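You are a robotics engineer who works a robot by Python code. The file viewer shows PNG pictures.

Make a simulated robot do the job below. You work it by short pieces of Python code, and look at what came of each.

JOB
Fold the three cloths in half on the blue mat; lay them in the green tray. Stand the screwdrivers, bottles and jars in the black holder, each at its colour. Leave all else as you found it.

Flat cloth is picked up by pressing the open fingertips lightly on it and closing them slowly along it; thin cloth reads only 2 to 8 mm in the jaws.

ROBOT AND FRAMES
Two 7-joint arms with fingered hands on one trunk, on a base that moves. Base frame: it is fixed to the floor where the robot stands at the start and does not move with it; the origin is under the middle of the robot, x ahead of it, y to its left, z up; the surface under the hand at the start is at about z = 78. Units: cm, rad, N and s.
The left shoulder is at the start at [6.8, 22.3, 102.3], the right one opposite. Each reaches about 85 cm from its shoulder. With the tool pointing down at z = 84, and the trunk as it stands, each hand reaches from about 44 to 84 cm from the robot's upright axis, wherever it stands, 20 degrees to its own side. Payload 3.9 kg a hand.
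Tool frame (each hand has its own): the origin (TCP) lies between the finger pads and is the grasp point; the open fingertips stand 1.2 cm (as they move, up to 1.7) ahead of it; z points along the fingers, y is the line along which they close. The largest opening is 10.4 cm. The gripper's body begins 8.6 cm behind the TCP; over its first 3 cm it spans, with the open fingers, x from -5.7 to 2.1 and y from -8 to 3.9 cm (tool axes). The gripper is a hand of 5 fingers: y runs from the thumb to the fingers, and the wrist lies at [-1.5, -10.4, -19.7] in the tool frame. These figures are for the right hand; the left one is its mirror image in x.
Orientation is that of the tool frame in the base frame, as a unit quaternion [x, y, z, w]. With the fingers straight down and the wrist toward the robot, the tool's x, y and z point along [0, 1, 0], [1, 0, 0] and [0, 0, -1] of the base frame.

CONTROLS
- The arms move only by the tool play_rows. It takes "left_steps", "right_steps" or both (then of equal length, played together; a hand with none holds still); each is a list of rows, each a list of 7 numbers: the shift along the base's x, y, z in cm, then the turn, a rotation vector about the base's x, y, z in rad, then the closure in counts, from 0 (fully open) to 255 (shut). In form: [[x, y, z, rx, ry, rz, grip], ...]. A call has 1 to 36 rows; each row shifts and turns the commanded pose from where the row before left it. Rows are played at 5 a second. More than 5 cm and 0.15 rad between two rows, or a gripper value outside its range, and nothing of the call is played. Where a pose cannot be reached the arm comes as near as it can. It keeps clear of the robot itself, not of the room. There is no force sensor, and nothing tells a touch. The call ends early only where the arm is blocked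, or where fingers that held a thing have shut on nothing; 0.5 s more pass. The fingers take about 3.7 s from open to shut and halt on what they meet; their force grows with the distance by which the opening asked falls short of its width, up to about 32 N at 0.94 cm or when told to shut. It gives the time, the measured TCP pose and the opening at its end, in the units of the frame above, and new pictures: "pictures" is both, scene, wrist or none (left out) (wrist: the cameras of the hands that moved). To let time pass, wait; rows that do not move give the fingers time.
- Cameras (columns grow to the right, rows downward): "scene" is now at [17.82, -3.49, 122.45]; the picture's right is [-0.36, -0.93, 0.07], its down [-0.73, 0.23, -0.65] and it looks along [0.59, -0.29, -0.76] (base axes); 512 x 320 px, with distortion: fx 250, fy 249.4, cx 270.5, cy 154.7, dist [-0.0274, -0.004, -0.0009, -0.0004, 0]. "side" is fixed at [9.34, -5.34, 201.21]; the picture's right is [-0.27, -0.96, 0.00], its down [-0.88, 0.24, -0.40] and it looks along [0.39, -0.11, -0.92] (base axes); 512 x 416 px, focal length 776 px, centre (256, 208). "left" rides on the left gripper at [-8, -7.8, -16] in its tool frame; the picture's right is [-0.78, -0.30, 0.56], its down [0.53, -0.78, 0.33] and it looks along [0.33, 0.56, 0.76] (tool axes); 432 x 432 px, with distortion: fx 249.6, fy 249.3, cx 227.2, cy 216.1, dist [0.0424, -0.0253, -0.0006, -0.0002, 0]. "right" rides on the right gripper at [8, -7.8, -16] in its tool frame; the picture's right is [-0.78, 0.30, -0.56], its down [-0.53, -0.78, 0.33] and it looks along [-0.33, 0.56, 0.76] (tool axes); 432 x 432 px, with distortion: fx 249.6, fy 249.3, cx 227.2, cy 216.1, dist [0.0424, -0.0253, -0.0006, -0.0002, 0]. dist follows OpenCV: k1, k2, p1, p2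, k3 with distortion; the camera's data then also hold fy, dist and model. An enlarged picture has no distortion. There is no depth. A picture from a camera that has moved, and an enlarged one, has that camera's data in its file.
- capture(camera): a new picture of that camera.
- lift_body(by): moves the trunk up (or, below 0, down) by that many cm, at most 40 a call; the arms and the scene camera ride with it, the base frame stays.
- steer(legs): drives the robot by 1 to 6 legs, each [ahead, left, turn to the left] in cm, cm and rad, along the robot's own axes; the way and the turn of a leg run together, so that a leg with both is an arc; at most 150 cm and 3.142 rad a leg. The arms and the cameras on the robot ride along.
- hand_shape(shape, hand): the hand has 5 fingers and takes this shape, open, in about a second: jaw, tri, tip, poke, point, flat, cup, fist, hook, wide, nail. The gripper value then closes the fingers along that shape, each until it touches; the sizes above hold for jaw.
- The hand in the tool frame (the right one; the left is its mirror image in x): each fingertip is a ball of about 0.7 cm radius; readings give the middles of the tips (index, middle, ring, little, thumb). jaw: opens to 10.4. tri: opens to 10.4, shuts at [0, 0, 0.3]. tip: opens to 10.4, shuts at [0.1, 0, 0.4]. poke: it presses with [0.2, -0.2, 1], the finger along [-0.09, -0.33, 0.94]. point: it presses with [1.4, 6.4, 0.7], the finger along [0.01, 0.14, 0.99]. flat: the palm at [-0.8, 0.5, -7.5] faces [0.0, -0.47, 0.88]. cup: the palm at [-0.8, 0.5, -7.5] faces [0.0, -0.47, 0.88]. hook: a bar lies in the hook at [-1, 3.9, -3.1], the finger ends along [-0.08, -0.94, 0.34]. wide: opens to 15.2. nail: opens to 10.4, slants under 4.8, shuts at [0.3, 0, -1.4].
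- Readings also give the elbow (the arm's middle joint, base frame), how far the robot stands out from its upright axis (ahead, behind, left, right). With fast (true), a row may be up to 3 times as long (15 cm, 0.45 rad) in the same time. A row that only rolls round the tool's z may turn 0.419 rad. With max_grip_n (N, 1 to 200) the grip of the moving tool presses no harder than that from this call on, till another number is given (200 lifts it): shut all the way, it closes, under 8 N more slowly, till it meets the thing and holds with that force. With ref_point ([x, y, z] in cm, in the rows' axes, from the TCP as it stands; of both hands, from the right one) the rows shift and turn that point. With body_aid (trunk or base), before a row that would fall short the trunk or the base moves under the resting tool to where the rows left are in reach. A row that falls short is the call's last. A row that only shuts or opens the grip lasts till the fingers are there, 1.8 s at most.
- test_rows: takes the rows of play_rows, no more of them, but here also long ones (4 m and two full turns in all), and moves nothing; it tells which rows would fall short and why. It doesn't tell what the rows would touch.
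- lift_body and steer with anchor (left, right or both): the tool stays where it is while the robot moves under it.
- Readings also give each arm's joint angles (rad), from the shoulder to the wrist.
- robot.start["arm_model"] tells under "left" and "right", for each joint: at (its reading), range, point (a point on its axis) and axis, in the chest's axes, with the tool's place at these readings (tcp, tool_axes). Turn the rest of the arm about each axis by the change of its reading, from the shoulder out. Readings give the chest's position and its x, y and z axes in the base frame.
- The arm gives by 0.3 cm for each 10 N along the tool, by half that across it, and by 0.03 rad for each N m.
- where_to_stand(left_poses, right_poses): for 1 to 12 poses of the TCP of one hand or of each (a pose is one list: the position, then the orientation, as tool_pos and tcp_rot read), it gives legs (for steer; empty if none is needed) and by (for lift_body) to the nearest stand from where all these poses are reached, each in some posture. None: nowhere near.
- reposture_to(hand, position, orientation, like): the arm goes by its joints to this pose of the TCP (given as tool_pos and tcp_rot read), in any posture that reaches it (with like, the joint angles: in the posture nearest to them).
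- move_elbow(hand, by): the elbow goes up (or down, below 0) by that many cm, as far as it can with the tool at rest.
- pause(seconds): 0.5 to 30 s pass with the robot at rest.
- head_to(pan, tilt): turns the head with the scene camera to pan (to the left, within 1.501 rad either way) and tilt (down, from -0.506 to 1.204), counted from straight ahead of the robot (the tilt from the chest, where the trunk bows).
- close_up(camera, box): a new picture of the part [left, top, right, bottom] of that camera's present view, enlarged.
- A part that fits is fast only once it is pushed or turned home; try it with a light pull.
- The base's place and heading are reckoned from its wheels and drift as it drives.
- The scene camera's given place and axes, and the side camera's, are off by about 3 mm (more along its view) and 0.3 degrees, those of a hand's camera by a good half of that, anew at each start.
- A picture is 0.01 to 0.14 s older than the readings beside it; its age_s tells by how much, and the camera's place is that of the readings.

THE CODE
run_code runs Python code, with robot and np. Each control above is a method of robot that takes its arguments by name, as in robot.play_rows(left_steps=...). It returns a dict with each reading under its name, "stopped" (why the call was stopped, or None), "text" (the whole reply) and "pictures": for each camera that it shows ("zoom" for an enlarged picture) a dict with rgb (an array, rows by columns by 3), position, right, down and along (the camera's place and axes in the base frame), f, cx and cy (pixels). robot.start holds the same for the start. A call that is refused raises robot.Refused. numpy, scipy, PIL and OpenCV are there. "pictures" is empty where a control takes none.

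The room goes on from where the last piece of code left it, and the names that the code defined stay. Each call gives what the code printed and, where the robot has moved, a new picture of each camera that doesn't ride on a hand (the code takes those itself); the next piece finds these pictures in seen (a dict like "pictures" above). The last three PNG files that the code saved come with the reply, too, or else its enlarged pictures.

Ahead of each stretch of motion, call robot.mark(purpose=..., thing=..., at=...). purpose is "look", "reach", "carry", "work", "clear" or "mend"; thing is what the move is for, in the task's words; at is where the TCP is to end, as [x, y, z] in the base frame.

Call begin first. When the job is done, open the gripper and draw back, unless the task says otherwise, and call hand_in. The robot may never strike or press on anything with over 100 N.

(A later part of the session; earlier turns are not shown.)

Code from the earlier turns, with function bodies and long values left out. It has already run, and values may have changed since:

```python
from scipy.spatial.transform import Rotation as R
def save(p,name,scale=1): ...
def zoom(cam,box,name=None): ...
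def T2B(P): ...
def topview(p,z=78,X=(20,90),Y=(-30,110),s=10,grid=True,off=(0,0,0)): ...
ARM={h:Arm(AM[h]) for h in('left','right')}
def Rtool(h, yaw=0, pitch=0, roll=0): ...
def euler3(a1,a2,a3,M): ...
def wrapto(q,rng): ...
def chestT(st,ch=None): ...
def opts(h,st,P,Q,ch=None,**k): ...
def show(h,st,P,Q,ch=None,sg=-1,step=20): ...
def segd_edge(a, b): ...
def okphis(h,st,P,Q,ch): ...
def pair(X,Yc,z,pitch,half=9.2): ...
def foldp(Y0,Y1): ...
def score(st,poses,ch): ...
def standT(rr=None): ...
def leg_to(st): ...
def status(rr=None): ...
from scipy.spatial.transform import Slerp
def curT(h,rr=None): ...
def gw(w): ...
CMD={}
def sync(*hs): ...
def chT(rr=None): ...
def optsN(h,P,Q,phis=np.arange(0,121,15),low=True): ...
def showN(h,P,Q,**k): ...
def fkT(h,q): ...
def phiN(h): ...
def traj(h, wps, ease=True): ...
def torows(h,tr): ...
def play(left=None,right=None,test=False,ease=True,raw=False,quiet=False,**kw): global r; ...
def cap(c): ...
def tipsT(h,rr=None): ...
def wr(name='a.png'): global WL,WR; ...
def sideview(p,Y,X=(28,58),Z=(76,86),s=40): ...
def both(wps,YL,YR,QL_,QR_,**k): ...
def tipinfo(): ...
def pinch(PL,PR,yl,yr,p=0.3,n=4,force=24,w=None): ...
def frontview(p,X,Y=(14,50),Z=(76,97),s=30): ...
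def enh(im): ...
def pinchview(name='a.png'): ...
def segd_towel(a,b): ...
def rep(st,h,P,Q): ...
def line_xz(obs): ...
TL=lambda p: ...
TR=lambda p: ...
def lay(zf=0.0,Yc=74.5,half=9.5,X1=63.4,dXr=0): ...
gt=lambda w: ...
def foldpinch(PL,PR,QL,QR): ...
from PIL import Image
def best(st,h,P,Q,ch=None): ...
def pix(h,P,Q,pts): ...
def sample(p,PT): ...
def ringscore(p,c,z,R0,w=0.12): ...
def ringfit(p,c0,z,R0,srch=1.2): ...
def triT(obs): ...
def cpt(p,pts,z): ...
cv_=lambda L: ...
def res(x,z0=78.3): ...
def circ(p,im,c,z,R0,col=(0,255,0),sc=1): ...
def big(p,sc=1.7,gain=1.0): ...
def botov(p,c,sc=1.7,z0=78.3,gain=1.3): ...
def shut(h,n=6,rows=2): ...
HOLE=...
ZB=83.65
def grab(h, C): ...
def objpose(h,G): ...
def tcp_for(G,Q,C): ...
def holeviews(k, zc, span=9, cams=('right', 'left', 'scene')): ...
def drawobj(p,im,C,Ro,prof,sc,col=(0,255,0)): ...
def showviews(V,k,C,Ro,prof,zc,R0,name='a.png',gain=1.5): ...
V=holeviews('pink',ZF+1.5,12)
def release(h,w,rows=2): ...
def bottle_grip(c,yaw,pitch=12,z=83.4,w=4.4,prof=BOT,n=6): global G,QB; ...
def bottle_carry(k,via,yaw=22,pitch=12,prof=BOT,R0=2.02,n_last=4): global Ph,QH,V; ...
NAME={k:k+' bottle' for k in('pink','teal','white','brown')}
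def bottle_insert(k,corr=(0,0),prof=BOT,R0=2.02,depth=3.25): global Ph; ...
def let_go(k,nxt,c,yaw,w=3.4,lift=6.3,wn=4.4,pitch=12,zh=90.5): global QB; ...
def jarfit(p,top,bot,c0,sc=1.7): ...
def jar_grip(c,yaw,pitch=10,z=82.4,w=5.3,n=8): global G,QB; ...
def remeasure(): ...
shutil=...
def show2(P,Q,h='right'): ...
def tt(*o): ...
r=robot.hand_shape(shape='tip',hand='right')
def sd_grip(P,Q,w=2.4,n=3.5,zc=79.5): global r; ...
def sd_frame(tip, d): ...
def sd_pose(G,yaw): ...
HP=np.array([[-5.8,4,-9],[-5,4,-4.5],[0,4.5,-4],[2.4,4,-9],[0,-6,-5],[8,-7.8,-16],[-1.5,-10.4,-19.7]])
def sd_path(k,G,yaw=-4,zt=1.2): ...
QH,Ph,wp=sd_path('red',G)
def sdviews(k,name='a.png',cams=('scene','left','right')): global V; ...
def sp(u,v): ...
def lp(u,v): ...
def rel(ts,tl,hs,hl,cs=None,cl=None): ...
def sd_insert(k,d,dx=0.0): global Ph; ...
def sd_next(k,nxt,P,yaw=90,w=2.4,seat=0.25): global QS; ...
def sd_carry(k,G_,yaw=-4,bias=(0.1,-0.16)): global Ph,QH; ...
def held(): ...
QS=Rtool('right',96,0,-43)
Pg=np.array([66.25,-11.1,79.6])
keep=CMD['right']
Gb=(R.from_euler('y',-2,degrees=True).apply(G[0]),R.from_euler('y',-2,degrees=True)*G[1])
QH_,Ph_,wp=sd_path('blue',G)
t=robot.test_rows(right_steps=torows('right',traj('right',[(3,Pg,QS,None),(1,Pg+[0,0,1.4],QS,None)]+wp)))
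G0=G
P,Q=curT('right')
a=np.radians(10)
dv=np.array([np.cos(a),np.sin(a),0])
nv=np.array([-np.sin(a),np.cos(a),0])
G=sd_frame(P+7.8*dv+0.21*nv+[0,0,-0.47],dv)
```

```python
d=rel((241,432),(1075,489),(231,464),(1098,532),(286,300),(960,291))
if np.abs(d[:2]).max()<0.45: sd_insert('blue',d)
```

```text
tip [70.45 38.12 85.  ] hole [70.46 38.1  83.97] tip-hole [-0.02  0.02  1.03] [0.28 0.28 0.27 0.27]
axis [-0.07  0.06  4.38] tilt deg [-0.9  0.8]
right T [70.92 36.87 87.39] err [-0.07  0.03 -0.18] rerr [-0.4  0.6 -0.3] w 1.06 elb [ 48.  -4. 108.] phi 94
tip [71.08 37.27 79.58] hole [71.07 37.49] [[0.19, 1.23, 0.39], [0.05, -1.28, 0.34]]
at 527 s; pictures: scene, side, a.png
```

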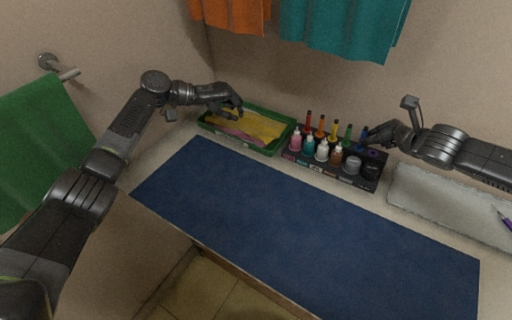

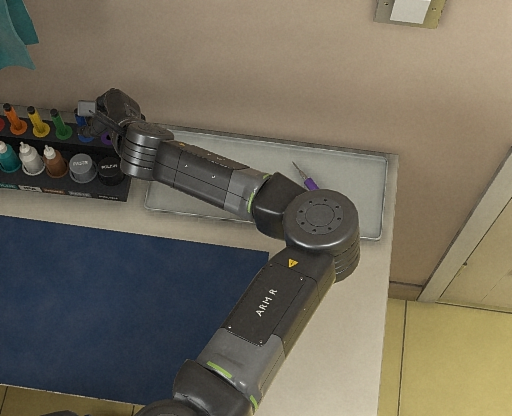

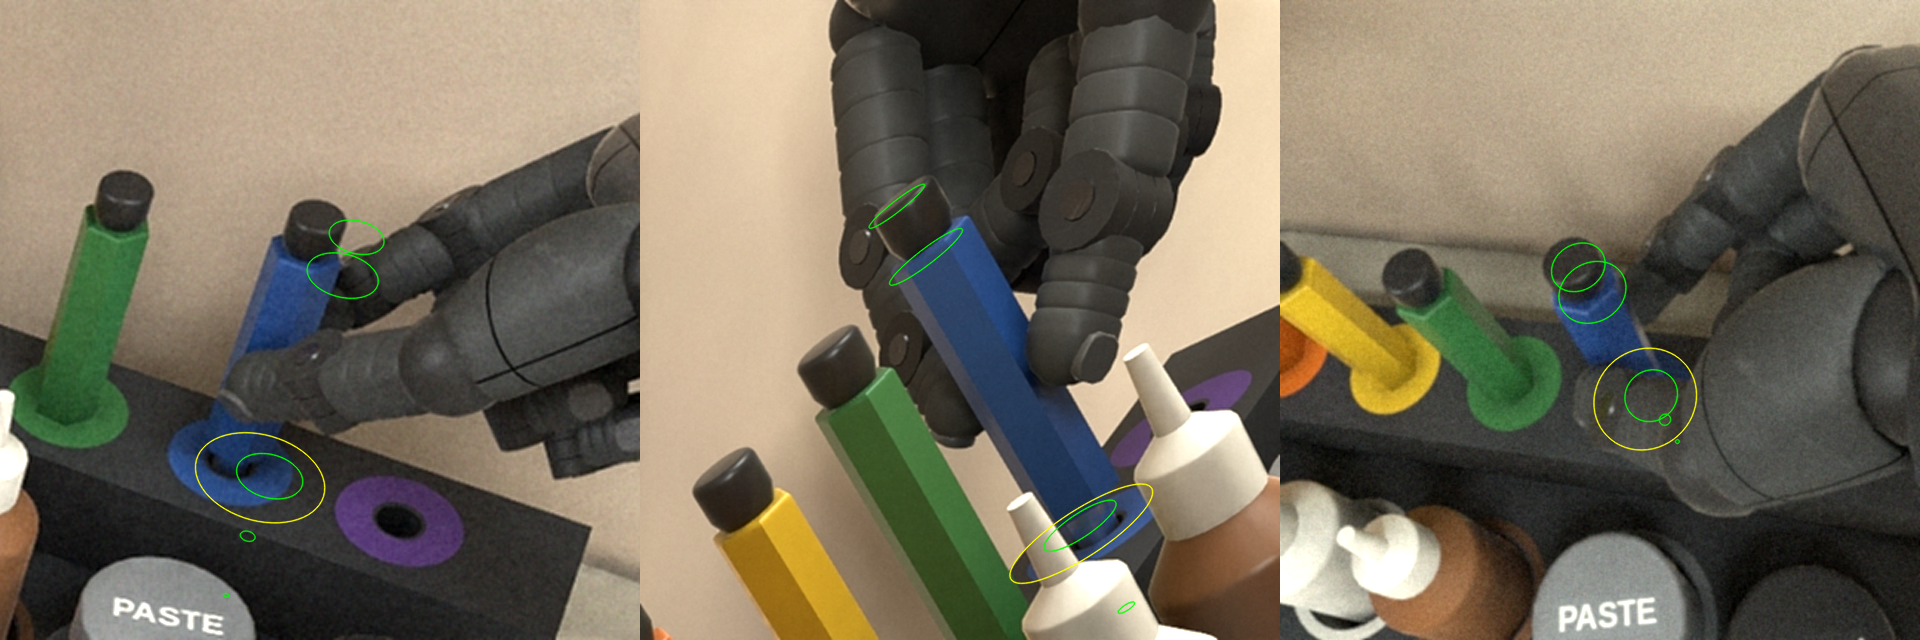

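```python
sd_next('blue',None,None,seat=0.3)
def topurple(yaw,P=(67.63,-3.94),ro=-45,w=2.4):
    QS=Rtool('right',yaw,0,ro);P1,Q1=CMD['right'];S=Slerp([0,1],R.concatenate([Q1,QS]));n=int(np.ceil((QS*Q1.inv()).magnitude()/0.135/2))
    P3=np.array([P[0]-0.2,P[1]-0.2,82.5]);Pm=np.array([67.5,0.5*(P1[1]+P3[1]),90.0])
    return QS,[(n,Pm,S(0.5),gt(w)),(n-1,P3+[0.2,0.06*(P1[1]-P3[1]),3.0],S(0.94),gt(w)),(3,P3,QS,gt(w))]
for yaw in(134,130,126):
    QS_,wp=topurple(yaw)
    t=robot.test_rows(right_steps=torows('right',traj('right',wp+[(3,[67.63,-3.94,79.5],QS_,None)])));print(yaw,t['text'][:200])
QS_,wp=topurple(132)
for P_,Q_,g_ in traj('right',wp)[::3]:
    pts=P_+Q_.apply(HP);print(P_.round(1),'maxX %.1f'%pts[:5,0].max(),'cam',pts[5].round(0),'W',pts[6].round(0))
```

```text
right T [70.9  36.9  87.09] err [-0.1   0.06 -0.18] rerr [-0.4  0.6 -0.3] w 2.48 elb [ 48.  -4. 108.] phi 94
134 every row is in reach
right fingertips at the last pose, as now bent (base frame): [[60.0, -28.3, 79.0], [57.9, -31.8, 83.3], [58.5, -31.9, 85.0], [59.0, -31.9, 86.3], [61.5, -32.5, 79.0]]
130 every row is in reach
right fingertips at the last pose, as now bent (base frame): [[60.1, -28.3, 79.0], [57.9, -31.6, 83.3], [58.4, -31.8, 85.0], [58.9, -31.8, 86.3], [61.3, -32.6, 79.0]]
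126 every row is in reach
right fingertips at the last pose, as now bent (base frame): [[60.3, -28.3, 79.0], [57.8, -31.5, 83.3], [58.3, -31.7, 85.0], [58.8, -31.7, 86.3], [61.2, -32.7, 79.0]]
[70.7 33.2 90.1] maxX 75.2 cam [ 63.  28. 107.] W [ 60.  18. 103.]
[69.6 28.7 90.1] maxX 75.4 cam [ 59.  22. 105.] W [ 60.  12. 102.]
[68.2 21.5 90. ] maxX 74.3 cam [ 56.  14. 103.] W [ 60.   4. 102.]
[67.5 14.7 90. ] maxX 72.7 cam [ 54.   5. 100.] W [ 61.  -3. 102.]
[67.5  8.6 89.3] maxX 71.2 cam [55. -4. 97.] W [ 63.  -9. 102.]
[67.6  2.5 87.6] maxX 68.9 cam [ 56. -12.  94.] W [ 64. -15. 101.]
[67.6 -1.9 85.5] maxX 68.6 cam [ 59. -18.  91.] W [ 65. -19. 100.]
[67.4 -4.1 82.5] maxX 68.8 cam [ 60. -21.  88.] W [ 65. -20.  97.]
at 531 s; pictures: scene, side
```

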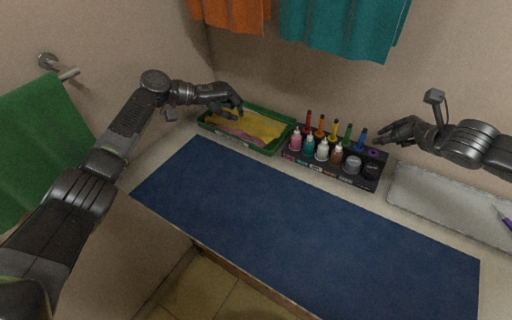

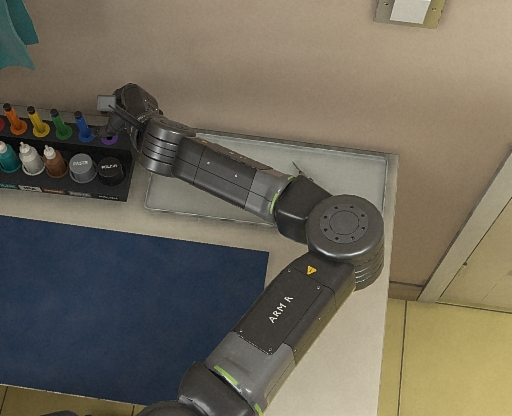

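```python
robot.mark(purpose="reach",thing=NAME['purple'],at=list(T2B([67.63,-3.94,79.5])))
QS,wp=topurple(133)
play(right=wp);tipinfo();print(r['right_joint angles'])
p=zoom('right',[110,170,290,350]);tv=topview(p,79.08,X=(60,77),Y=(-10,4),s=43)
Image.fromarray(np.hstack([big(p,1.7,1.3)[:tv.shape[0]],(tv*1.3).clip(0,255).astype(np.uint8)])).save('b.png')
save(big(zoom('scene',[275,95,395,180]),1.8,1.3),'a.png')
```

```text
right T [67.37 -4.16 82.34] err [-0.06 -0.02 -0.16] rerr [ 0.7  0.1 -0.2] w 2.41 elb [ 38. -16. 111.] phi 120
left [[-0.14, 0.91, 0.33], [0.9, -0.41, -4.67], [0.04, -0.97, 0.35]] zb [88.89 92.55 87.83]
right [[0.12, 2.1, 0.4], [-0.92, -0.39, -4.71], [-0.02, -2.17, 0.34]] zb [81.29 85.6  81.3 ]
[1.569, 1.337, -2.117, 0.958, -0.185, 1.358, 0.072]
at 536 s; pictures: scene, side, b.png, a.png
```

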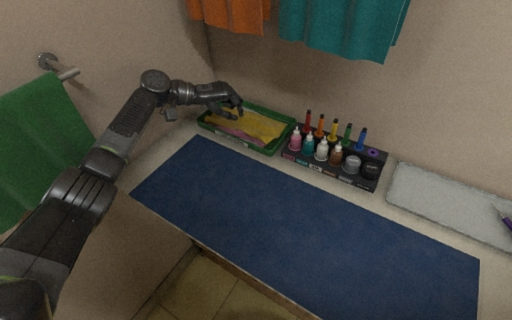

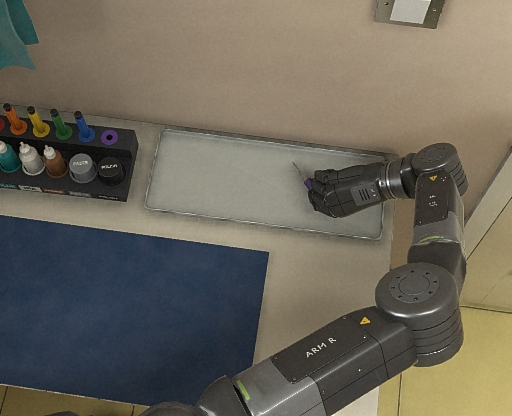

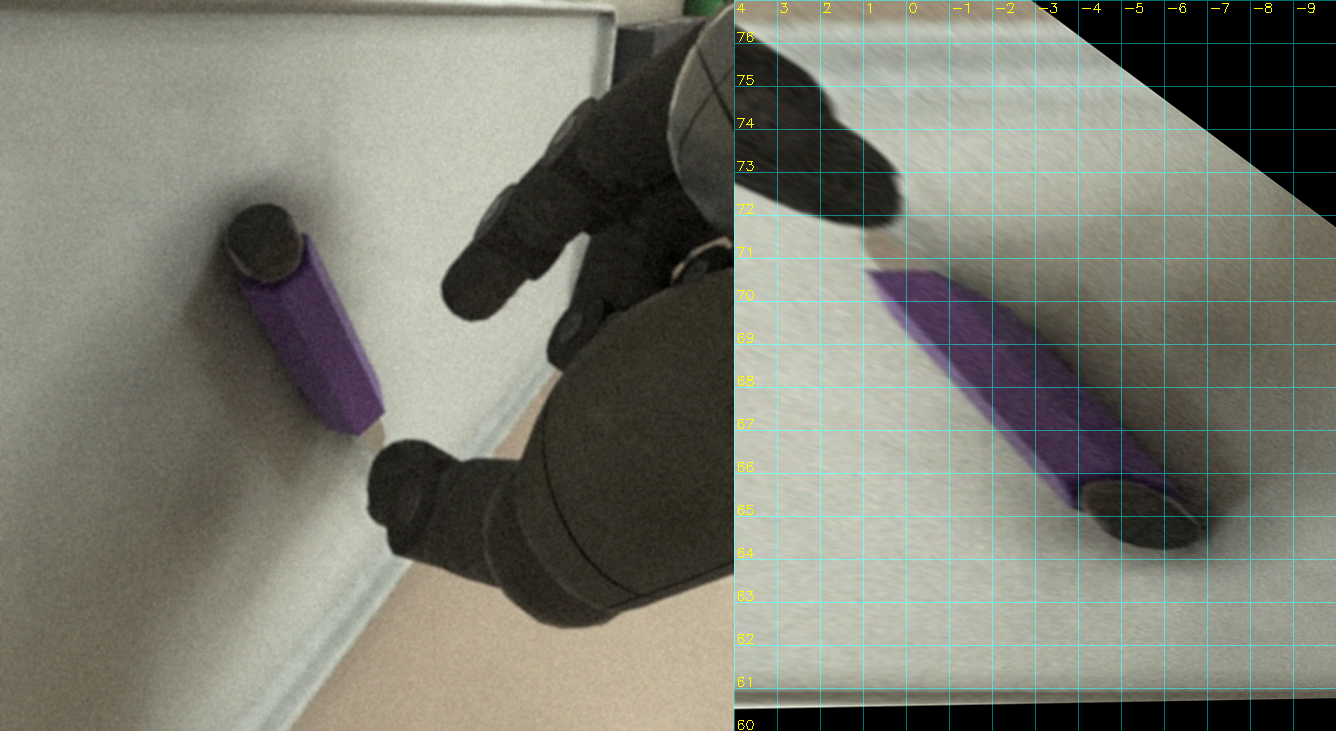

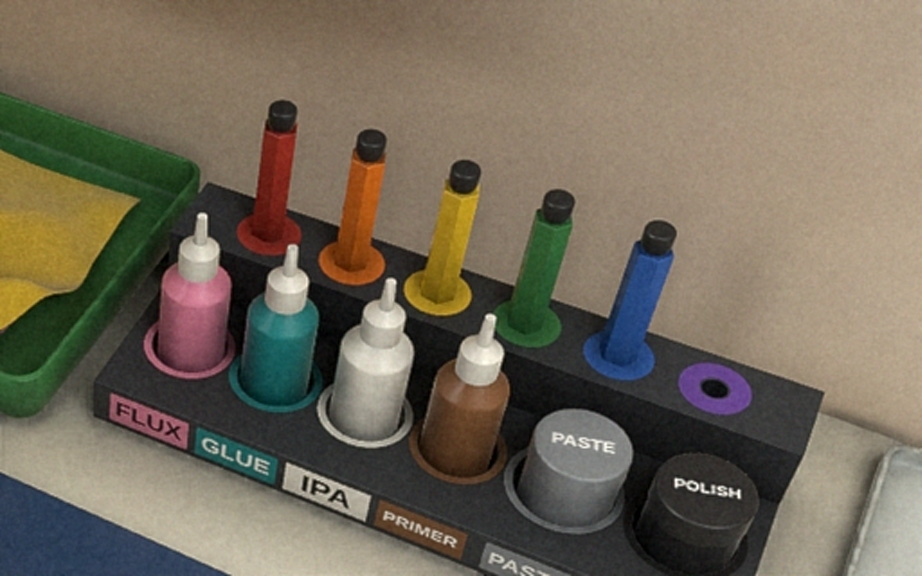

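```python
QS=Rtool('right',133.5,0,-45);Pg=np.array([67.52,-3.5,79.62]);G=G0
keep=CMD['right'];CMD['right']=(Pg+[0,0,1.4],QS);QH_,Ph_,wp=sd_path('purple',G);CMD['right']=keep
t=robot.test_rows(right_steps=torows('right',traj('right',[(2,Pg,QS,None),(1,Pg+[0,0,1.4],QS,None)]+wp+[(2,Ph_-[0,0,5.3],QH_,None)])));print(t['text'][:300])
CMD['right']=(Pg+[0,0,1.4],QS)
for P_,Q_,g_ in traj('right',wp)[::3]:
    pts=P_+Q_.apply(HP);print(P_.round(1),'tip',(P_+Q_.apply(G[0])).round(1),'maxX %.1f'%pts[:5,0].max(),'cam',pts[5].round(0),'W',pts[6].round(0))
CMD['right']=keep
if 'every row' in t['text']:
    sd_grip(Pg[:2],QS,zc=79.62);shutil.copy('a.png','b.png')
    if held(): sd_carry('purple',G,bias=(0.15,-0.17));print(r['right_joint angles'])
```

```text
right hand would fall short: row 24, 25, 26 (row 24: joint 3, 7 at its end (1 is at the shoulder); short by 0.9 cm and 0.07 rad; another posture of the arm reaches the last pose; with body_aid the robot looks for a place from which the rows are in reach)
right fingertips at the last pose, as now ben
[67.5 -3.5 81.7] tip [73.2  1.9 81.1] maxX 68.9 cam [ 60. -21.  87.] W [ 65. -20.  96.]
[67.3 -2.9 85.1] tip [73.6  1.6 84. ] maxX 68.1 cam [ 58. -19.  91.] W [ 65. -20.  99.]
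[67.1 -0.6 87.4] tip [73.9  2.6 85.3] maxX 68.6 cam [ 56. -15.  94.] W [ 63. -18. 100.]
[66.9  3.1 89.5] tip [73.7  5.  86. ] maxX 70.4 cam [54. -9. 97.] W [ 62. -15. 101.]
[66.8  7.2 91. ] tip [73.   8.1 86.2] maxX 71.7 cam [ 53.  -3. 100.] W [ 60. -11. 102.]
[67.  11.3 91.9] tip [72.1 11.3 85.9] maxX 72.7 cam [ 54.   3. 103.] W [ 59.  -6. 103.]
[67.9 15.8 92.7] tip [71.5 15.6 85.7] maxX 73.6 cam [ 56.   9. 106.] W [ 58.  -1. 104.]
[69.2 20.8 93.2] tip [71.1 20.7 85.7] maxX 74.1 cam [ 59.  15. 109.] W [ 58.   5. 105.]
[70.2 26.  93.4] tip [70.4 26.5 85.6] maxX 74.5 cam [ 62.  21. 110.] W [ 59.  12. 106.]
[70.9 31.8 93. ] tip [71.1 32.3 85.3] maxX 75.2 cam [ 63.  27. 110.] W [ 59.  18. 106.]
at 536 s; pictures: scene, side
```

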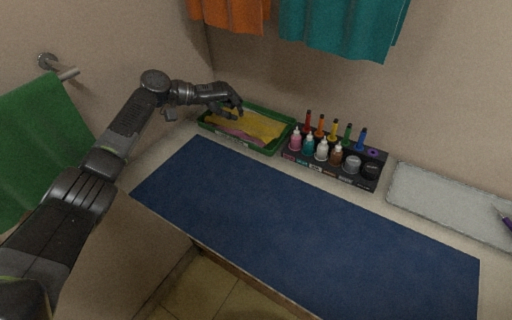

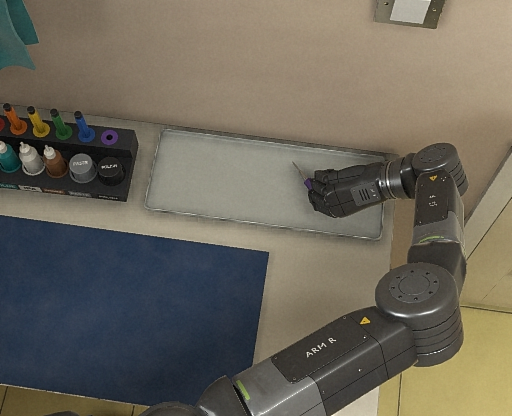

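```python
QS=Rtool('right',133.5,0,-45);G=G0;Pg=np.array([67.52,-3.5,79.62])
def tst(wpf,yaw,txt=True):
    c0=CMD['right']
    CMD['right']=(Pg+[0,0,1.4],QS);QH_,Ph_,wp=wpf('purple',G,yaw);CMD['right']=c0
    rows=torows('right',traj('right',[(2,Pg,QS,None),(1,Pg+[0,0,1.4],QS,None)]+wp+[(2,Ph_-[0,0,5.3],QH_,None)]))
    t=robot.test_rows(right_steps=rows)
    print(yaw,len(rows),Ph_.round(1),t['text'][:700]);return t
for yaw in (-4,4,10,16): tst(sd_path,yaw)
```

```text
-4 35 [70.9 33.  92.6] right hand would fall short: row 24, 25, 26 (row 24: joint 3, 7 at its end (1 is at the shoulder); short by 0.9 cm and 0.07 rad; another posture of the arm reaches the last pose; with body_aid the robot looks for a place from which the rows are in reach)
right fingertips at the last pose, as now bent (base frame): [[80.1, 1.4, 86.9], [75.9, -1.2, 89.9], [74.9, -2.6, 89.4], [74.2, -3.7, 88.9], [76.4, 3.3, 86.9]]
4 35 [71.  33.  92.6] right hand would fall short: row 26, 27, 28 (row 26: joint 3, 7 at its end (1 is at the shoulder); short by 0.9 cm and 0.052 rad; another posture of the arm reaches the last pose; with body_aid the robot looks for a place from which the rows are in reach)
right fingertips at the last pose, as now bent (base frame): [[80.3, 1.6, 86.9], [76.5, -1.6, 89.9], [75.6, -3.1, 89.4], [75.1, -4.3, 88.9], [76.3, 3.0, 86.9]]
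10 33 [71.  33.  92.6] right hand would fall short: row 26 (row 26: joint 3, 7 at its end (1 is at the shoulder); short by 0.9 cm and 0.07 rad; another posture of the arm reaches the last pose; with body_aid the robot looks for a place from which the rows are in reach)
right fingertips at the last pose, as now bent (base frame): [[80.3, 1.8, 86.9], [76.9, -1.8, 89.8], [76.2, -3.3, 89.4], [75.8, -4.6, 88.9], [76.3, 2.8, 86.9]]
16 33 [71.1 33.  92.6] every row is in reach
right fingertips at the last pose, as now bent (base frame): [[80.4, 2.0, 86.9], [77.4, -1.9, 89.9], [76.8, -3.5, 89.4], [76.6, -4.8, 88.9], [76.2, 2.6, 86.9]]
at 536 s; pictures: scene, side
```

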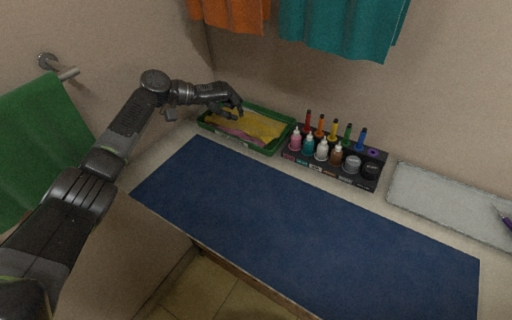

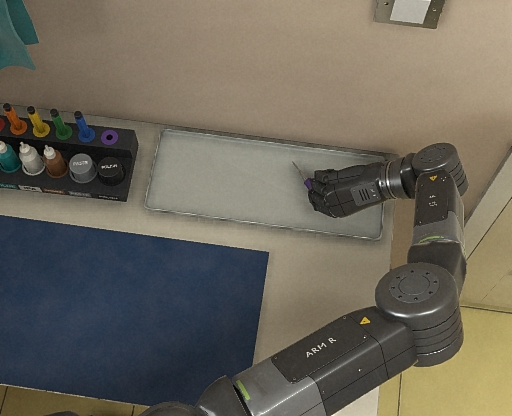

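```python
def clear(P,Q):
    box=np.array([[x,y,z] for x in(-5.8,2.4) for y in(-8,3.9) for z in(-12.9,-8.6)]+[[x,y,z] for x in(-4.8,1.5) for y in(-3,5) for z in(-6,-3)])
    B=P+Q.apply(box);W=P+Q.apply([-1.5,-10.4,-19.7]);C=P+Q.apply([8,-7.8,-16])
    return 'hand maxX %.1f minZ %.1f'%(B[:,0].max(),B[:,2].min()),'wrist',W.round(1),'cam',C.round(1)
for yaw in(-4,4,10,16,22):
    Q=sd_pose(G,yaw);P=tcp_for(G,Q,[*HOLE['purple'],ZB-4.2]);print(yaw,P.round(1),*clear(P,Q))
    for o in optsN('right',P,Q,phis=np.arange(60,141,20)):
        if o[1][5]>0: print('   ',o[0],o[1].round(2),round(o[2],2),o[3].round(0))
print(ARM['right'].rng)
print(Q.as_matrix())
```

```text
-4 [70.9 33.  87.2] hand maxX 75.8 minZ 85.9 wrist [ 59.5  18.7 100.1] cam [ 62.7  27.8 104.2]
    60 [ 0.76  0.79 -0.73  1.71 -2.47  0.83 -1.7 ] 0.39 [42. -5. 96.]
    80 [ 1.08  0.94 -1.21  1.71 -2.48  0.66 -1.38] 0.38 [ 44.  -7. 103.]
    100 [ 1.52  0.95 -1.81  1.71 -2.61  0.51 -0.97] 0.25 [ 46.  -7. 110.]
4 [71.  33.  87.2] hand maxX 76.5 minZ 85.9 wrist [ 61.7  17.2 100.1] cam [ 63.6  26.7 104.2]
    60 [ 0.78  0.8  -0.71  1.63 -2.23  0.77 -1.99] 0.63 [42. -5. 96.]
    80 [ 1.09  0.94 -1.2   1.63 -2.2   0.56 -1.73] 0.66 [ 44.  -8. 103.]
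    100 [ 1.51  0.96 -1.8   1.63 -2.31  0.35 -1.35] 0.55 [ 46.  -7. 110.]
10 [71.  33.  87.2] hand maxX 77.3 minZ 85.9 wrist [ 63.4  16.3 100.1] cam [ 64.4  26.  104.2]
    60 [ 0.81  0.8  -0.71  1.56 -2.03  0.75 -2.22] 0.78 [42. -5. 96.]
    80 [ 1.11  0.93 -1.2   1.56 -1.93  0.52 -2.05] 0.93 [ 45.  -7. 103.]
    100 [ 1.51  0.95 -1.79  1.56 -1.89  0.28 -1.83] 0.78 [ 46.  -7. 110.]
    120 [ 1.85  0.84 -2.31  1.56 -2.64  0.06 -0.84] 0.23 [ 48.  -4. 116.]
16 [71.1 33.  87.2] hand maxX 78.5 minZ 85.9 wrist [ 65.2  15.6 100.1] cam [ 65.2  25.3 104.2]
    60 [ 0.85  0.79 -0.73  1.48 -1.84  0.77 -2.45] 0.55 [43. -5. 97.]
    80 [ 1.13  0.92 -1.21  1.48 -1.64  0.53 -2.38] 0.62 [ 45.  -7. 103.]
    100 [ 1.51  0.94 -1.78  1.48 -1.35  0.29 -2.43] 0.57 [ 47.  -6. 110.]
    120 [ 1.82  0.83 -2.29  1.48 -0.14  0.1   2.89] 0.11 [ 48.  -4. 116.]
22 [71.1 33.  87.2] hand maxX 79.7 minZ 85.9 wrist [ 67.1  15.1 100.1] cam [ 66.1  24.7 104.2]
    60 [ 0.89  0.77 -0.75  1.38 -1.66  0.81 -2.67] 0.33 [44. -4. 98.]
    80 [ 1.16  0.89 -1.22  1.38 -1.38  0.58 -2.69] 0.31 [ 46.  -6. 103.]
    100 [ 1.5   0.91 -1.77  1.38 -0.94  0.37 -2.89] 0.11 [ 47.  -6. 110.]
    120 [ 1.8   0.82 -2.27  1.38 -0.03  0.25  2.72] 0.29 [ 48.  -3. 115.]
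[[-1.15  2.97]
 [-0.4   2.57]
 [-2.57  2.57]
 [ 0.03  2.51]
 [-2.86  2.86]
 [-2.01  2.01]
 [-3.    3.  ]]
[[-0.26  0.93 -0.27]
 [ 0.65  0.37  0.66]
 [ 0.71 -0.   -0.7 ]]
at 536 s; pictures: none, as the robot has not moved
```

```python
def mkpath(s=0.53,xm=66.8,fy=0.33,zm=91.3,yb=7,s2=1.0):
    def f(k,G,yaw=-4,zt=1.0):
        QH=sd_pose(G,yaw);Ph=tcp_for(G,QH,[*HOLE[k],ZB+zt]);P0,Q0=CMD['right']
        S=Slerp([0,1],R.concatenate([Q0,QH]));ang=(QH*Q0.inv()).magnitude();dy=Ph[1]-P0[1]
        n1=max(4,int(np.ceil(ang*(s-0.06)/0.135)));n2=max(4,int(np.ceil(ang*(s2-s)/0.135)));n3=max(3,int(np.ceil(ang*(1-s2)/0.135)))
        return QH,Ph,[(3,P0+[-0.2,0.3,3.2],S(0.06),255),(n1,[xm,P0[1]+fy*dy,zm],S(s),255),(n2,[Ph[0]-0.7,Ph[1]-yb,Ph[2]+0.8],S(s2),255),(n3,Ph+[0,-1.2,0.4],QH,255),(2,Ph,QH,255)]
    return f
def tst2(wpf,yaw):
    c0=CMD['right']
    CMD['right']=(Pg+[0,0,1.4],QS);QH_,Ph_,wp=wpf('purple',G,yaw);CMD['right']=c0
    rows=torows('right',traj('right',[(1,Pg,QS,None),(1,Pg+[0,0,1.4],QS,None)]+wp+[(2,Ph_-[0,0,5.3],QH_,None)]))
    t=robot.test_rows(right_steps=rows);return len(rows),t['text'].split('\n')[0][:130]
import itertools,time
t0=time.time()
for yaw,s,fy,xm in itertools.product((-4,6),(0.35,0.55,0.7),(0.2,0.5),(62,67)):
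    try: print(yaw,s,fy,xm,*tst2(mkpath(s=s,fy=fy,xm=xm),yaw))
    except Exception as e: print(yaw,s,fy,xm,str(e)[:80])
print(time.time()-t0)
```

```text
-4 0.35 0.2 62 31 every row is in reach
-4 0.35 0.2 67 31 right hand would fall short: row 23, 24, 25, 26, 28 (row 23: joint 5, 7 at its end (1 is at the shoulder); short by 1.5 cm and 0.1
-4 0.35 0.5 62 31 every row is in reach
-4 0.35 0.5 67 31 every row is in reach
-4 0.55 0.2 62 31 every row is in reach
-4 0.55 0.2 67 31 every row is in reach
-4 0.55 0.5 62 31 every row is in reach
-4 0.55 0.5 67 31 every row is in reach
-4 0.7 0.2 62 31 every row is in reach
-4 0.7 0.2 67 31 every row is in reach
-4 0.7 0.5 62 31 every row is in reach
-4 0.7 0.5 67 31 right hand would fall short: row 23, 24, 25, 26, 28 (row 23: joint 5, 7 at its end (1 is at the shoulder); short by 1.6 cm and 0.1
6 0.35 0.2 62 31 right hand would fall short: row 31 (row 31: joint 1, 7 at its end (1 is at the shoulder); short by 1.1 cm and 0.0 rad; another po
6 0.35 0.2 67 31 right hand would fall short: row 23, 24 (row 23: joint 3, 7 at its end (1 is at the shoulder); short by 0.9 cm and 0.07 rad; anoth
6 0.35 0.5 62 31 right hand would fall short: row 23, 24 (row 23: joint 3, 7 at its end (1 is at the shoulder); short by 0.5 cm and 0.07 rad; anoth
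6 0.35 0.5 67 31 right hand would fall short: row 23, 24 (row 23: joint 3, 7 at its end (1 is at the shoulder); short by 0.5 cm and 0.07 rad; anoth
6 0.55 0.2 62 31 right hand would fall short: row 31 (row 31: joint 1, 7 at its end (1 is at the shoulder); short by 1.3 cm and 0.0 rad; another po
6 0.55 0.2 67 31 right hand would fall short: row 23, 24 (row 23: joint 3, 7 at its end (1 is at the shoulder); short by 1.8 cm and 0.087 rad; anot
6 0.55 0.5 62 31 right hand would fall short: row 24, 25, 26, 28 (row 24: joint 5, 7 at its end (1 is at the shoulder); short by 1.6 cm and 0.122 r
6 0.55 0.5 67 31 right hand would fall short: row 23, 24 (row 23: joint 3, 7 at its end (1 is at the shoulder); short by 0.7 cm and 0.07 rad; anoth
6 0.7 0.2 62 30 right hand would fall short: row 30 (row 30: joint 1, 7 at its end (1 is at the shoulder); short by 1.3 cm and 0.0 rad; another po
6 0.7 0.2 67 30 right hand would fall short: row 30 (row 30: joint 1, 7 at its end (1 is at the shoulder); short by 1.3 cm and 0.0 rad; another po
6 0.7 0.5 62 30 right hand would fall short: row 30 (row 30: joint 1, 7 at its end (1 is at the shoulder); short by 1.3 cm and 0.0 rad; another po
6 0.7 0.5 67 30 right hand would fall short: row 22, 23 (row 22: joint 3, 7 at its end (1 is at the shoulder); short by 1.0 cm and 0.07 rad; anoth
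5.134666681289673
at 536 s; pictures: scene, side
```

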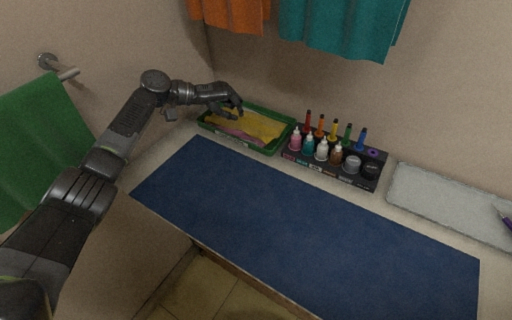

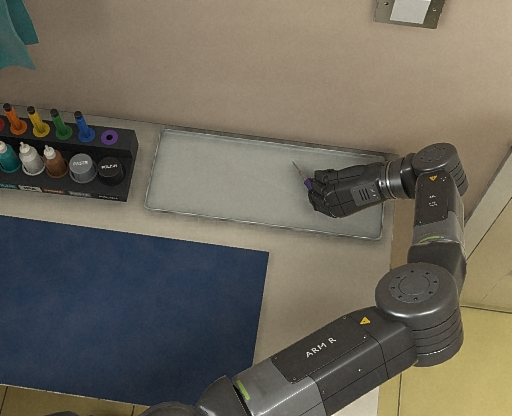

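```python
PF=mkpath(s=0.55,fy=0.38,xm=63.5)
print(tst2(PF,-4))
c0=CMD['right'];CMD['right']=(Pg+[0,0,1.4],QS);QH_,Ph_,wp=PF('purple',G,-4);tr=traj('right',wp);CMD['right']=c0
for P,Q,g in tr[::2]: print(P.round(1),'tip',(P+Q.apply(G[0])).round(1),*clear(P,Q))
robot.mark(purpose="reach",thing=NAME['purple'],at=list(T2B(Pg)))
sd_grip([67.52,-3.5],QS,zc=79.62)
```

```text
(31, 'every row is in reach')
[67.5 -3.5 81.7] tip [73.2  1.9 81.1] hand maxX 71.6 minZ 82.7 wrist [ 65.2 -20.   96.5] cam [ 60.1 -20.6  87.3]
[67.3 -3.2 84.2] tip [73.3  1.7 83.4] hand maxX 71.6 minZ 85.1 wrist [ 64.9 -20.1  98.6] cam [ 59.1 -20.   89.8]
[66.8 -2.1 86. ] tip [73.4  1.8 84.5] hand maxX 71.0 minZ 86.7 wrist [ 63.7 -19.6  99.5] cam [ 56.7 -17.7  91.8]
[65.8  0.3 87.7] tip [72.7  3.2 85.3] hand maxX 69.6 minZ 88.3 wrist [ 61.9 -17.6 100.3] cam [ 54.2 -13.9  94.2]
[64.7  3.6 89.2] tip [71.5  5.5 85.8] hand maxX 68.4 minZ 89.9 wrist [ 59.7 -14.6 101.1] cam [52.  -9.1 96.7]
[63.9  7.1 90.4] tip [70.2  8.1 86. ] hand maxX 68.8 minZ 91.3 wrist [ 57.7 -11.1 101.9] cam [50.4 -4.  99.2]
[63.5 10.4 91.3] tip [69.2 10.8 85.9] hand maxX 69.4 minZ 91.8 wrist [ 56.1  -7.5 102.5] cam [ 49.9   1.  101.6]
[64.2 13.6 91.9] tip [68.9 13.5 85.7] hand maxX 70.7 minZ 91.7 wrist [ 55.6  -3.8 103.1] cam [ 51.    5.6 103.9]
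[66.  17.  92.5] tip [69.5 16.7 85.5] hand maxX 72.5 minZ 91.7 wrist [ 56.3   0.3 103.8] cam [ 53.7  10.3 106.1]
[68.  20.5 93. ] tip [70.2 20.4 85.5] hand maxX 74.1 minZ 91.7 wrist [ 57.4   4.8 104.7] cam [ 57.1  14.7 108.1]
[69.7 24.2 93.2] tip [70.6 24.4 85.4] hand maxX 74.9 minZ 91.9 wrist [ 58.5   9.4 105.6] cam [ 60.6  18.9 109.6]
[70.5 28.1 93.2] tip [70.8 28.6 85.4] hand maxX 75.4 minZ 91.9 wrist [ 59.1  13.8 106. ] cam [ 62.4  23.  110.1]
[70.9 31.8 92.8] tip [71.1 32.3 85.1] hand maxX 75.8 minZ 91.5 wrist [ 59.5  17.5 105.7] cam [ 62.7  26.6 109.8]
[70.9 33.  92.4] tip [71.1 33.5 84.6] hand maxX 75.8 minZ 91.1 wrist [ 59.5  18.7 105.3] cam [ 62.7  27.8 109.4]
right T [67.43 -3.49 79.44] err [-0.09  0.01 -0.18] rerr [ 0.5  0.  -0.5] w 2.41 elb [ 39. -15. 110.] phi 124
left [[-0.14, 0.91, 0.33], [0.9, -0.41, -4.67], [0.04, -0.97, 0.35]] zb [88.89 92.55 87.83]
right [[0.12, 2.1, 0.4], [-0.92, -0.39, -4.71], [-0.13, -2.1, 0.35]] zb [78.39 82.71 78.47]
right T [67.43 -3.5  79.46] err [-0.09 -0.   -0.16] rerr [ 0.5  0.  -0.5] w 1.09 elb [ 40. -15. 110.] phi 124
tips [[0.09, 1.16, 0.42], [-0.76, -0.39, -5.34], [-0.05, -1.38, 0.35]]
right T [67.42 -3.41 80.84] err [-0.1   0.09 -0.18] rerr [ 0.4  0.1 -0.5] w 0.82 elb [ 39. -16. 111.] phi 120
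[[0.11, 1.2, 0.49], [-0.05, -1.38, 0.35]]
at 540 s; pictures: scene, side, a.png
```

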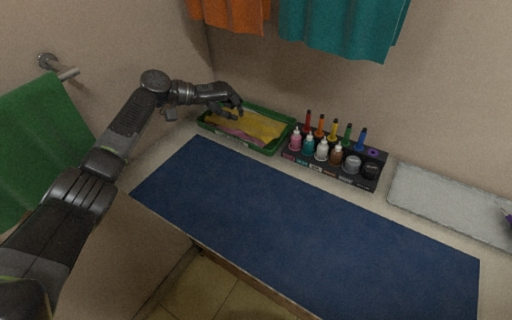

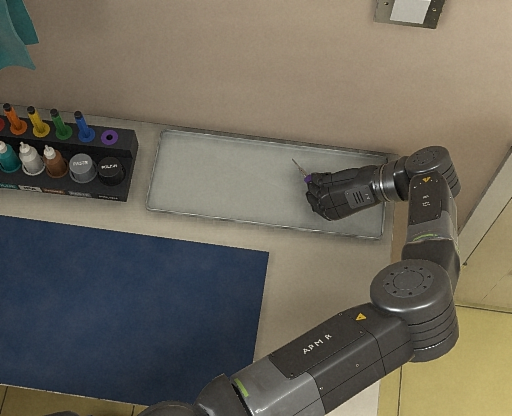

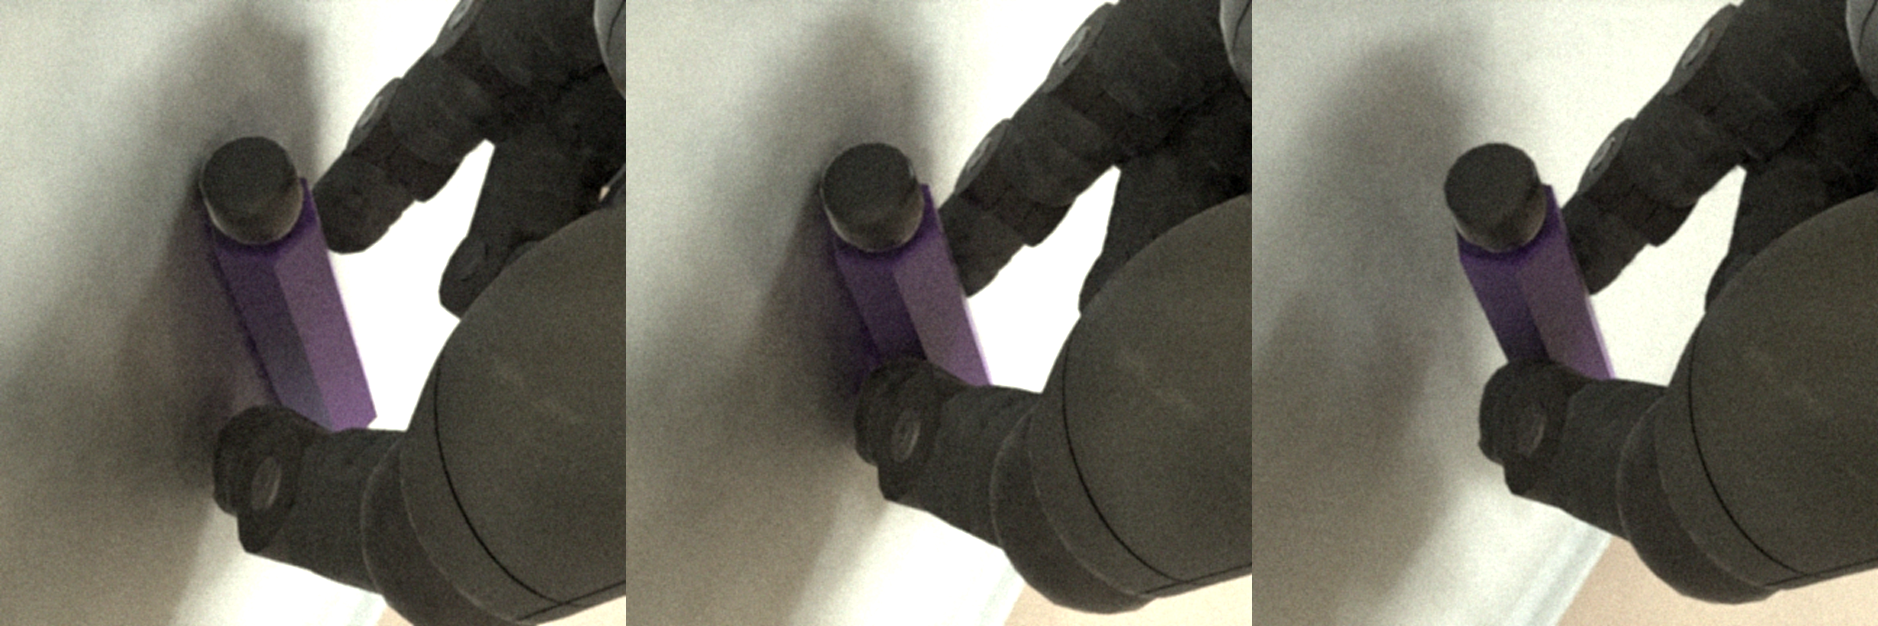

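```python
sd_path_old=sd_path
sd_path=PF
h0=HOLE['purple'];HOLE['purple']=(h0[0]+0.15,h0[1]-0.17)
QH_,Ph_,wp=PF('purple',G,-4);HOLE['purple']=h0
t=robot.test_rows(right_steps=torows('right',traj('right',wp+[(2,Ph_-[0,0,0.6],QH_,None),(4,Ph_-[0,0,5.3],QH_,None)])));print(t['text'][:200])
if 'every row' in t['text']:
    sd_carry('purple',G,yaw=-4,bias=(0.15,-0.17));print(r['right_joint angles'])
```

```text
every row is in reach
right fingertips at the last pose, as now bent (base frame): [[79.5, 1.7, 86.6], [75.9, -1.8, 90.2], [74.9, -3.2, 89.5], [74.2, -4.2, 89.1], [77.1, 2.7, 86.7]]
right T [70.99 32.94 92.22] err [-0.06  0.1  -0.23] rerr [-0.2  0.5 -0.3] w 0.92 elb [ 47.  -5. 120.] phi 54
tip [71.16 33.39 84.42] hole [71.13 33.49] [[0.07, 1.23, 0.52], [-0.05, -1.38, 0.35]]
[-1.119, 2.283, 0.796, 1.773, 0.51, -0.412, 2.52]
at 549 s; pictures: scene, side, a.png
```

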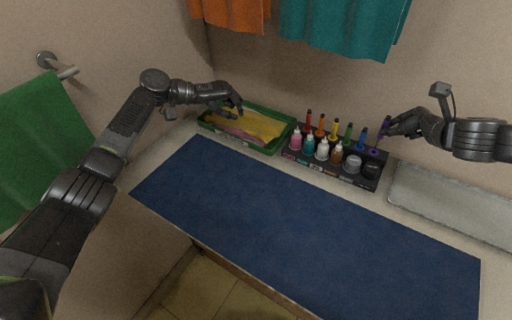

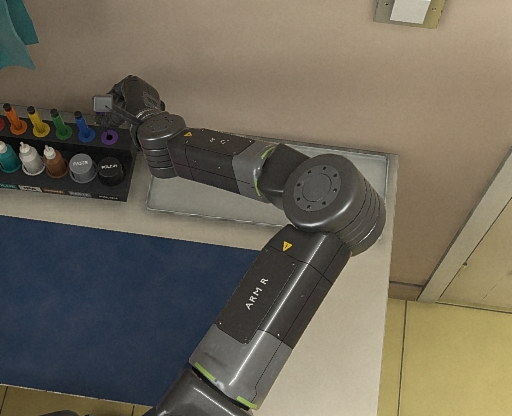

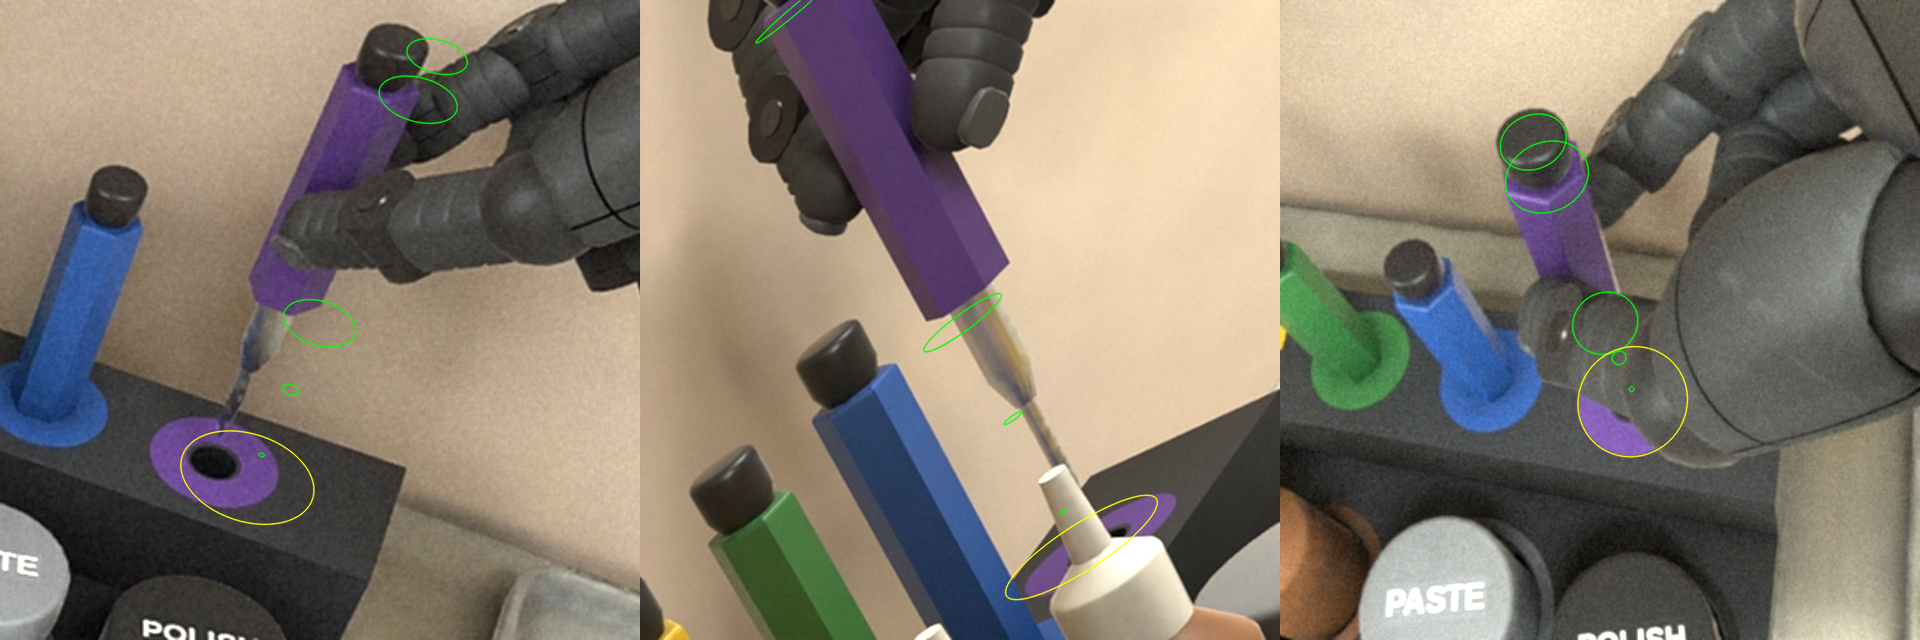

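```python
d=rel((246,370),(1027,402),(214,462),(1099,542),(285,300),(967,292))
d2=rel((221,428),(1082,496),(214,462),(1099,542))
p=V['left'] if isinstance(V,dict) else V[1]
im=Image.fromarray(p['rgb']);print(im.size)
a=Image.open('a.png').crop((960,380,1240,620)).resize((1120,960),Image.LANCZOS);a.save('b.png')
print(robot.test_rows(right_steps=torows('right',traj('right',[(2,Ph-[0,0,0.6],QH,None),(5,Ph-[0,0,5.3],QH,None),(4,Ph-[0.2,3.3,2.5],QH,None)])))['text'][:300])
```

```text
tip [70.33 34.36 87.09] hole [70.46 34.21 84.03] tip-hole [-0.13  0.14  3.06] [0.21 0.21 0.24 0.24]
axis [ 0.11 -0.16  2.21] tilt deg [ 2.7 -4.2]
tip [70.32 34.35 85.09] hole [70.46 34.21 84.03] tip-hole [-0.14  0.13  1.07] [0.32 0.32 0.24 0.24]
(432, 432)
every row is in reach
right fingertips at the last pose, as now bent (base frame): [[78.1, -1.3, 89.4], [74.4, -4.8, 93.0], [73.4, -6.1, 92.3], [72.7, -7.2, 91.9], [75.6, -0.2, 89.5]]
at 549 s; pictures: scene, side, b.png
```

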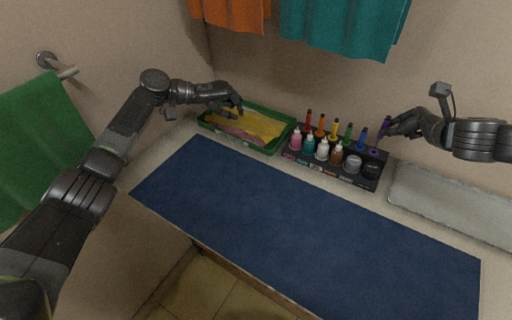

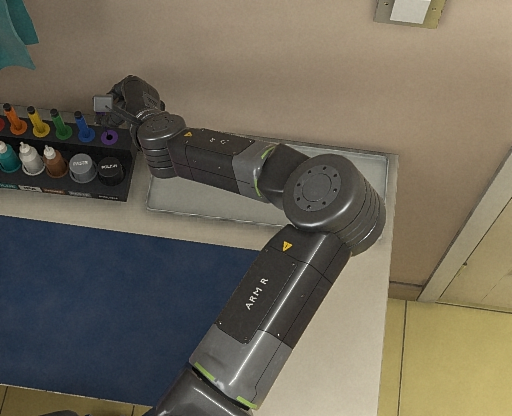

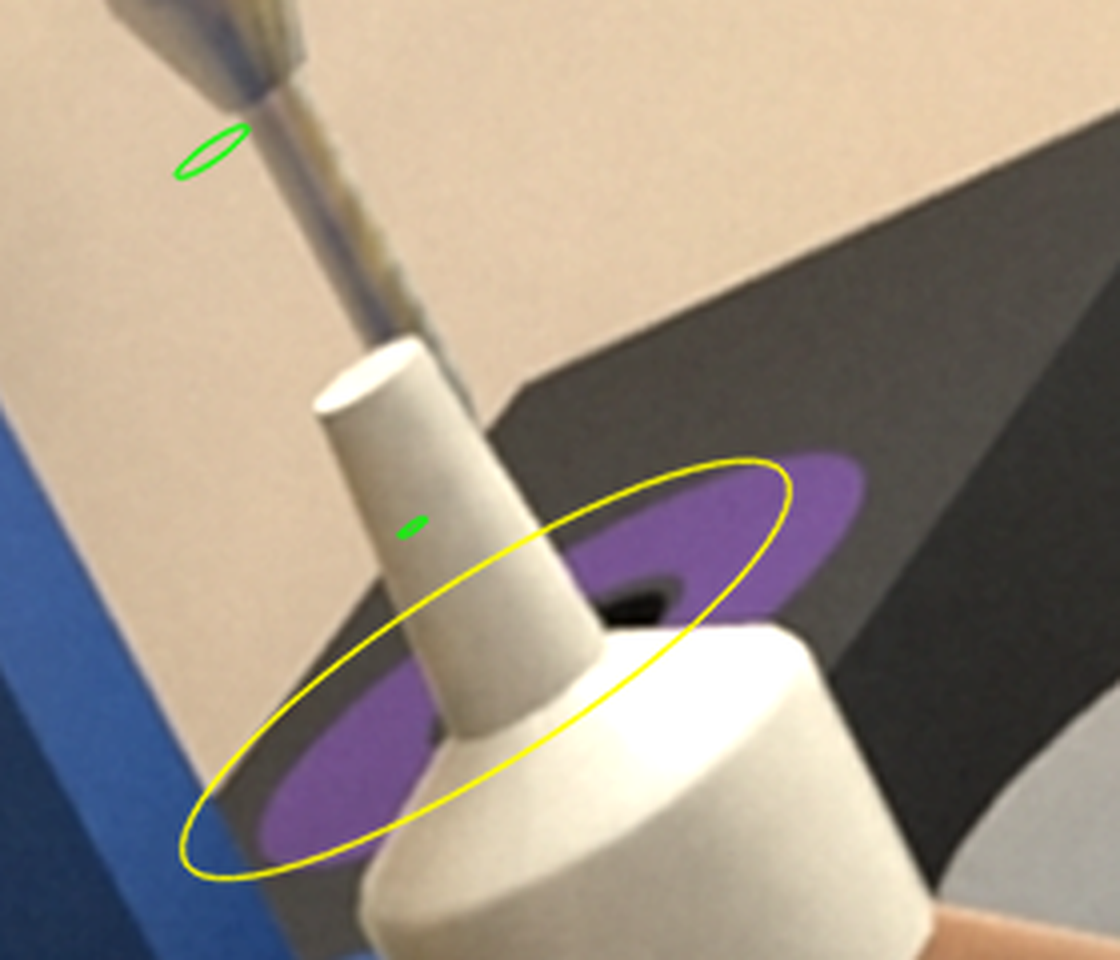

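```python
d=rel((221,428),(1084,503),(214,462),(1100.5,545))
d=np.array([d[0],d[1],1.0]);print(d)
sd_insert('purple',d);print(r['right_joint angles'])
```

```text
tip [70.38 34.34 84.98] hole [70.48 34.21 83.97] tip-hole [-0.1   0.13  1.01] [0.37 0.37 0.27 0.27]
[-0.1   0.13  1.  ]
right T [71.08 32.78 87.33] err [-0.07  0.07 -0.27] rerr [-0.2  0.5 -0.3] w 0.92 elb [ 48.  -2. 120.] phi 58
tip [71.25 33.24 79.53] hole [71.13 33.49] [[0.07, 1.23, 0.52], [-0.05, -1.38, 0.35]]
[-1.164, 2.377, 0.649, 1.716, 0.086, -0.384, 3.0]
at 551 s; pictures: scene, side, a.png
```

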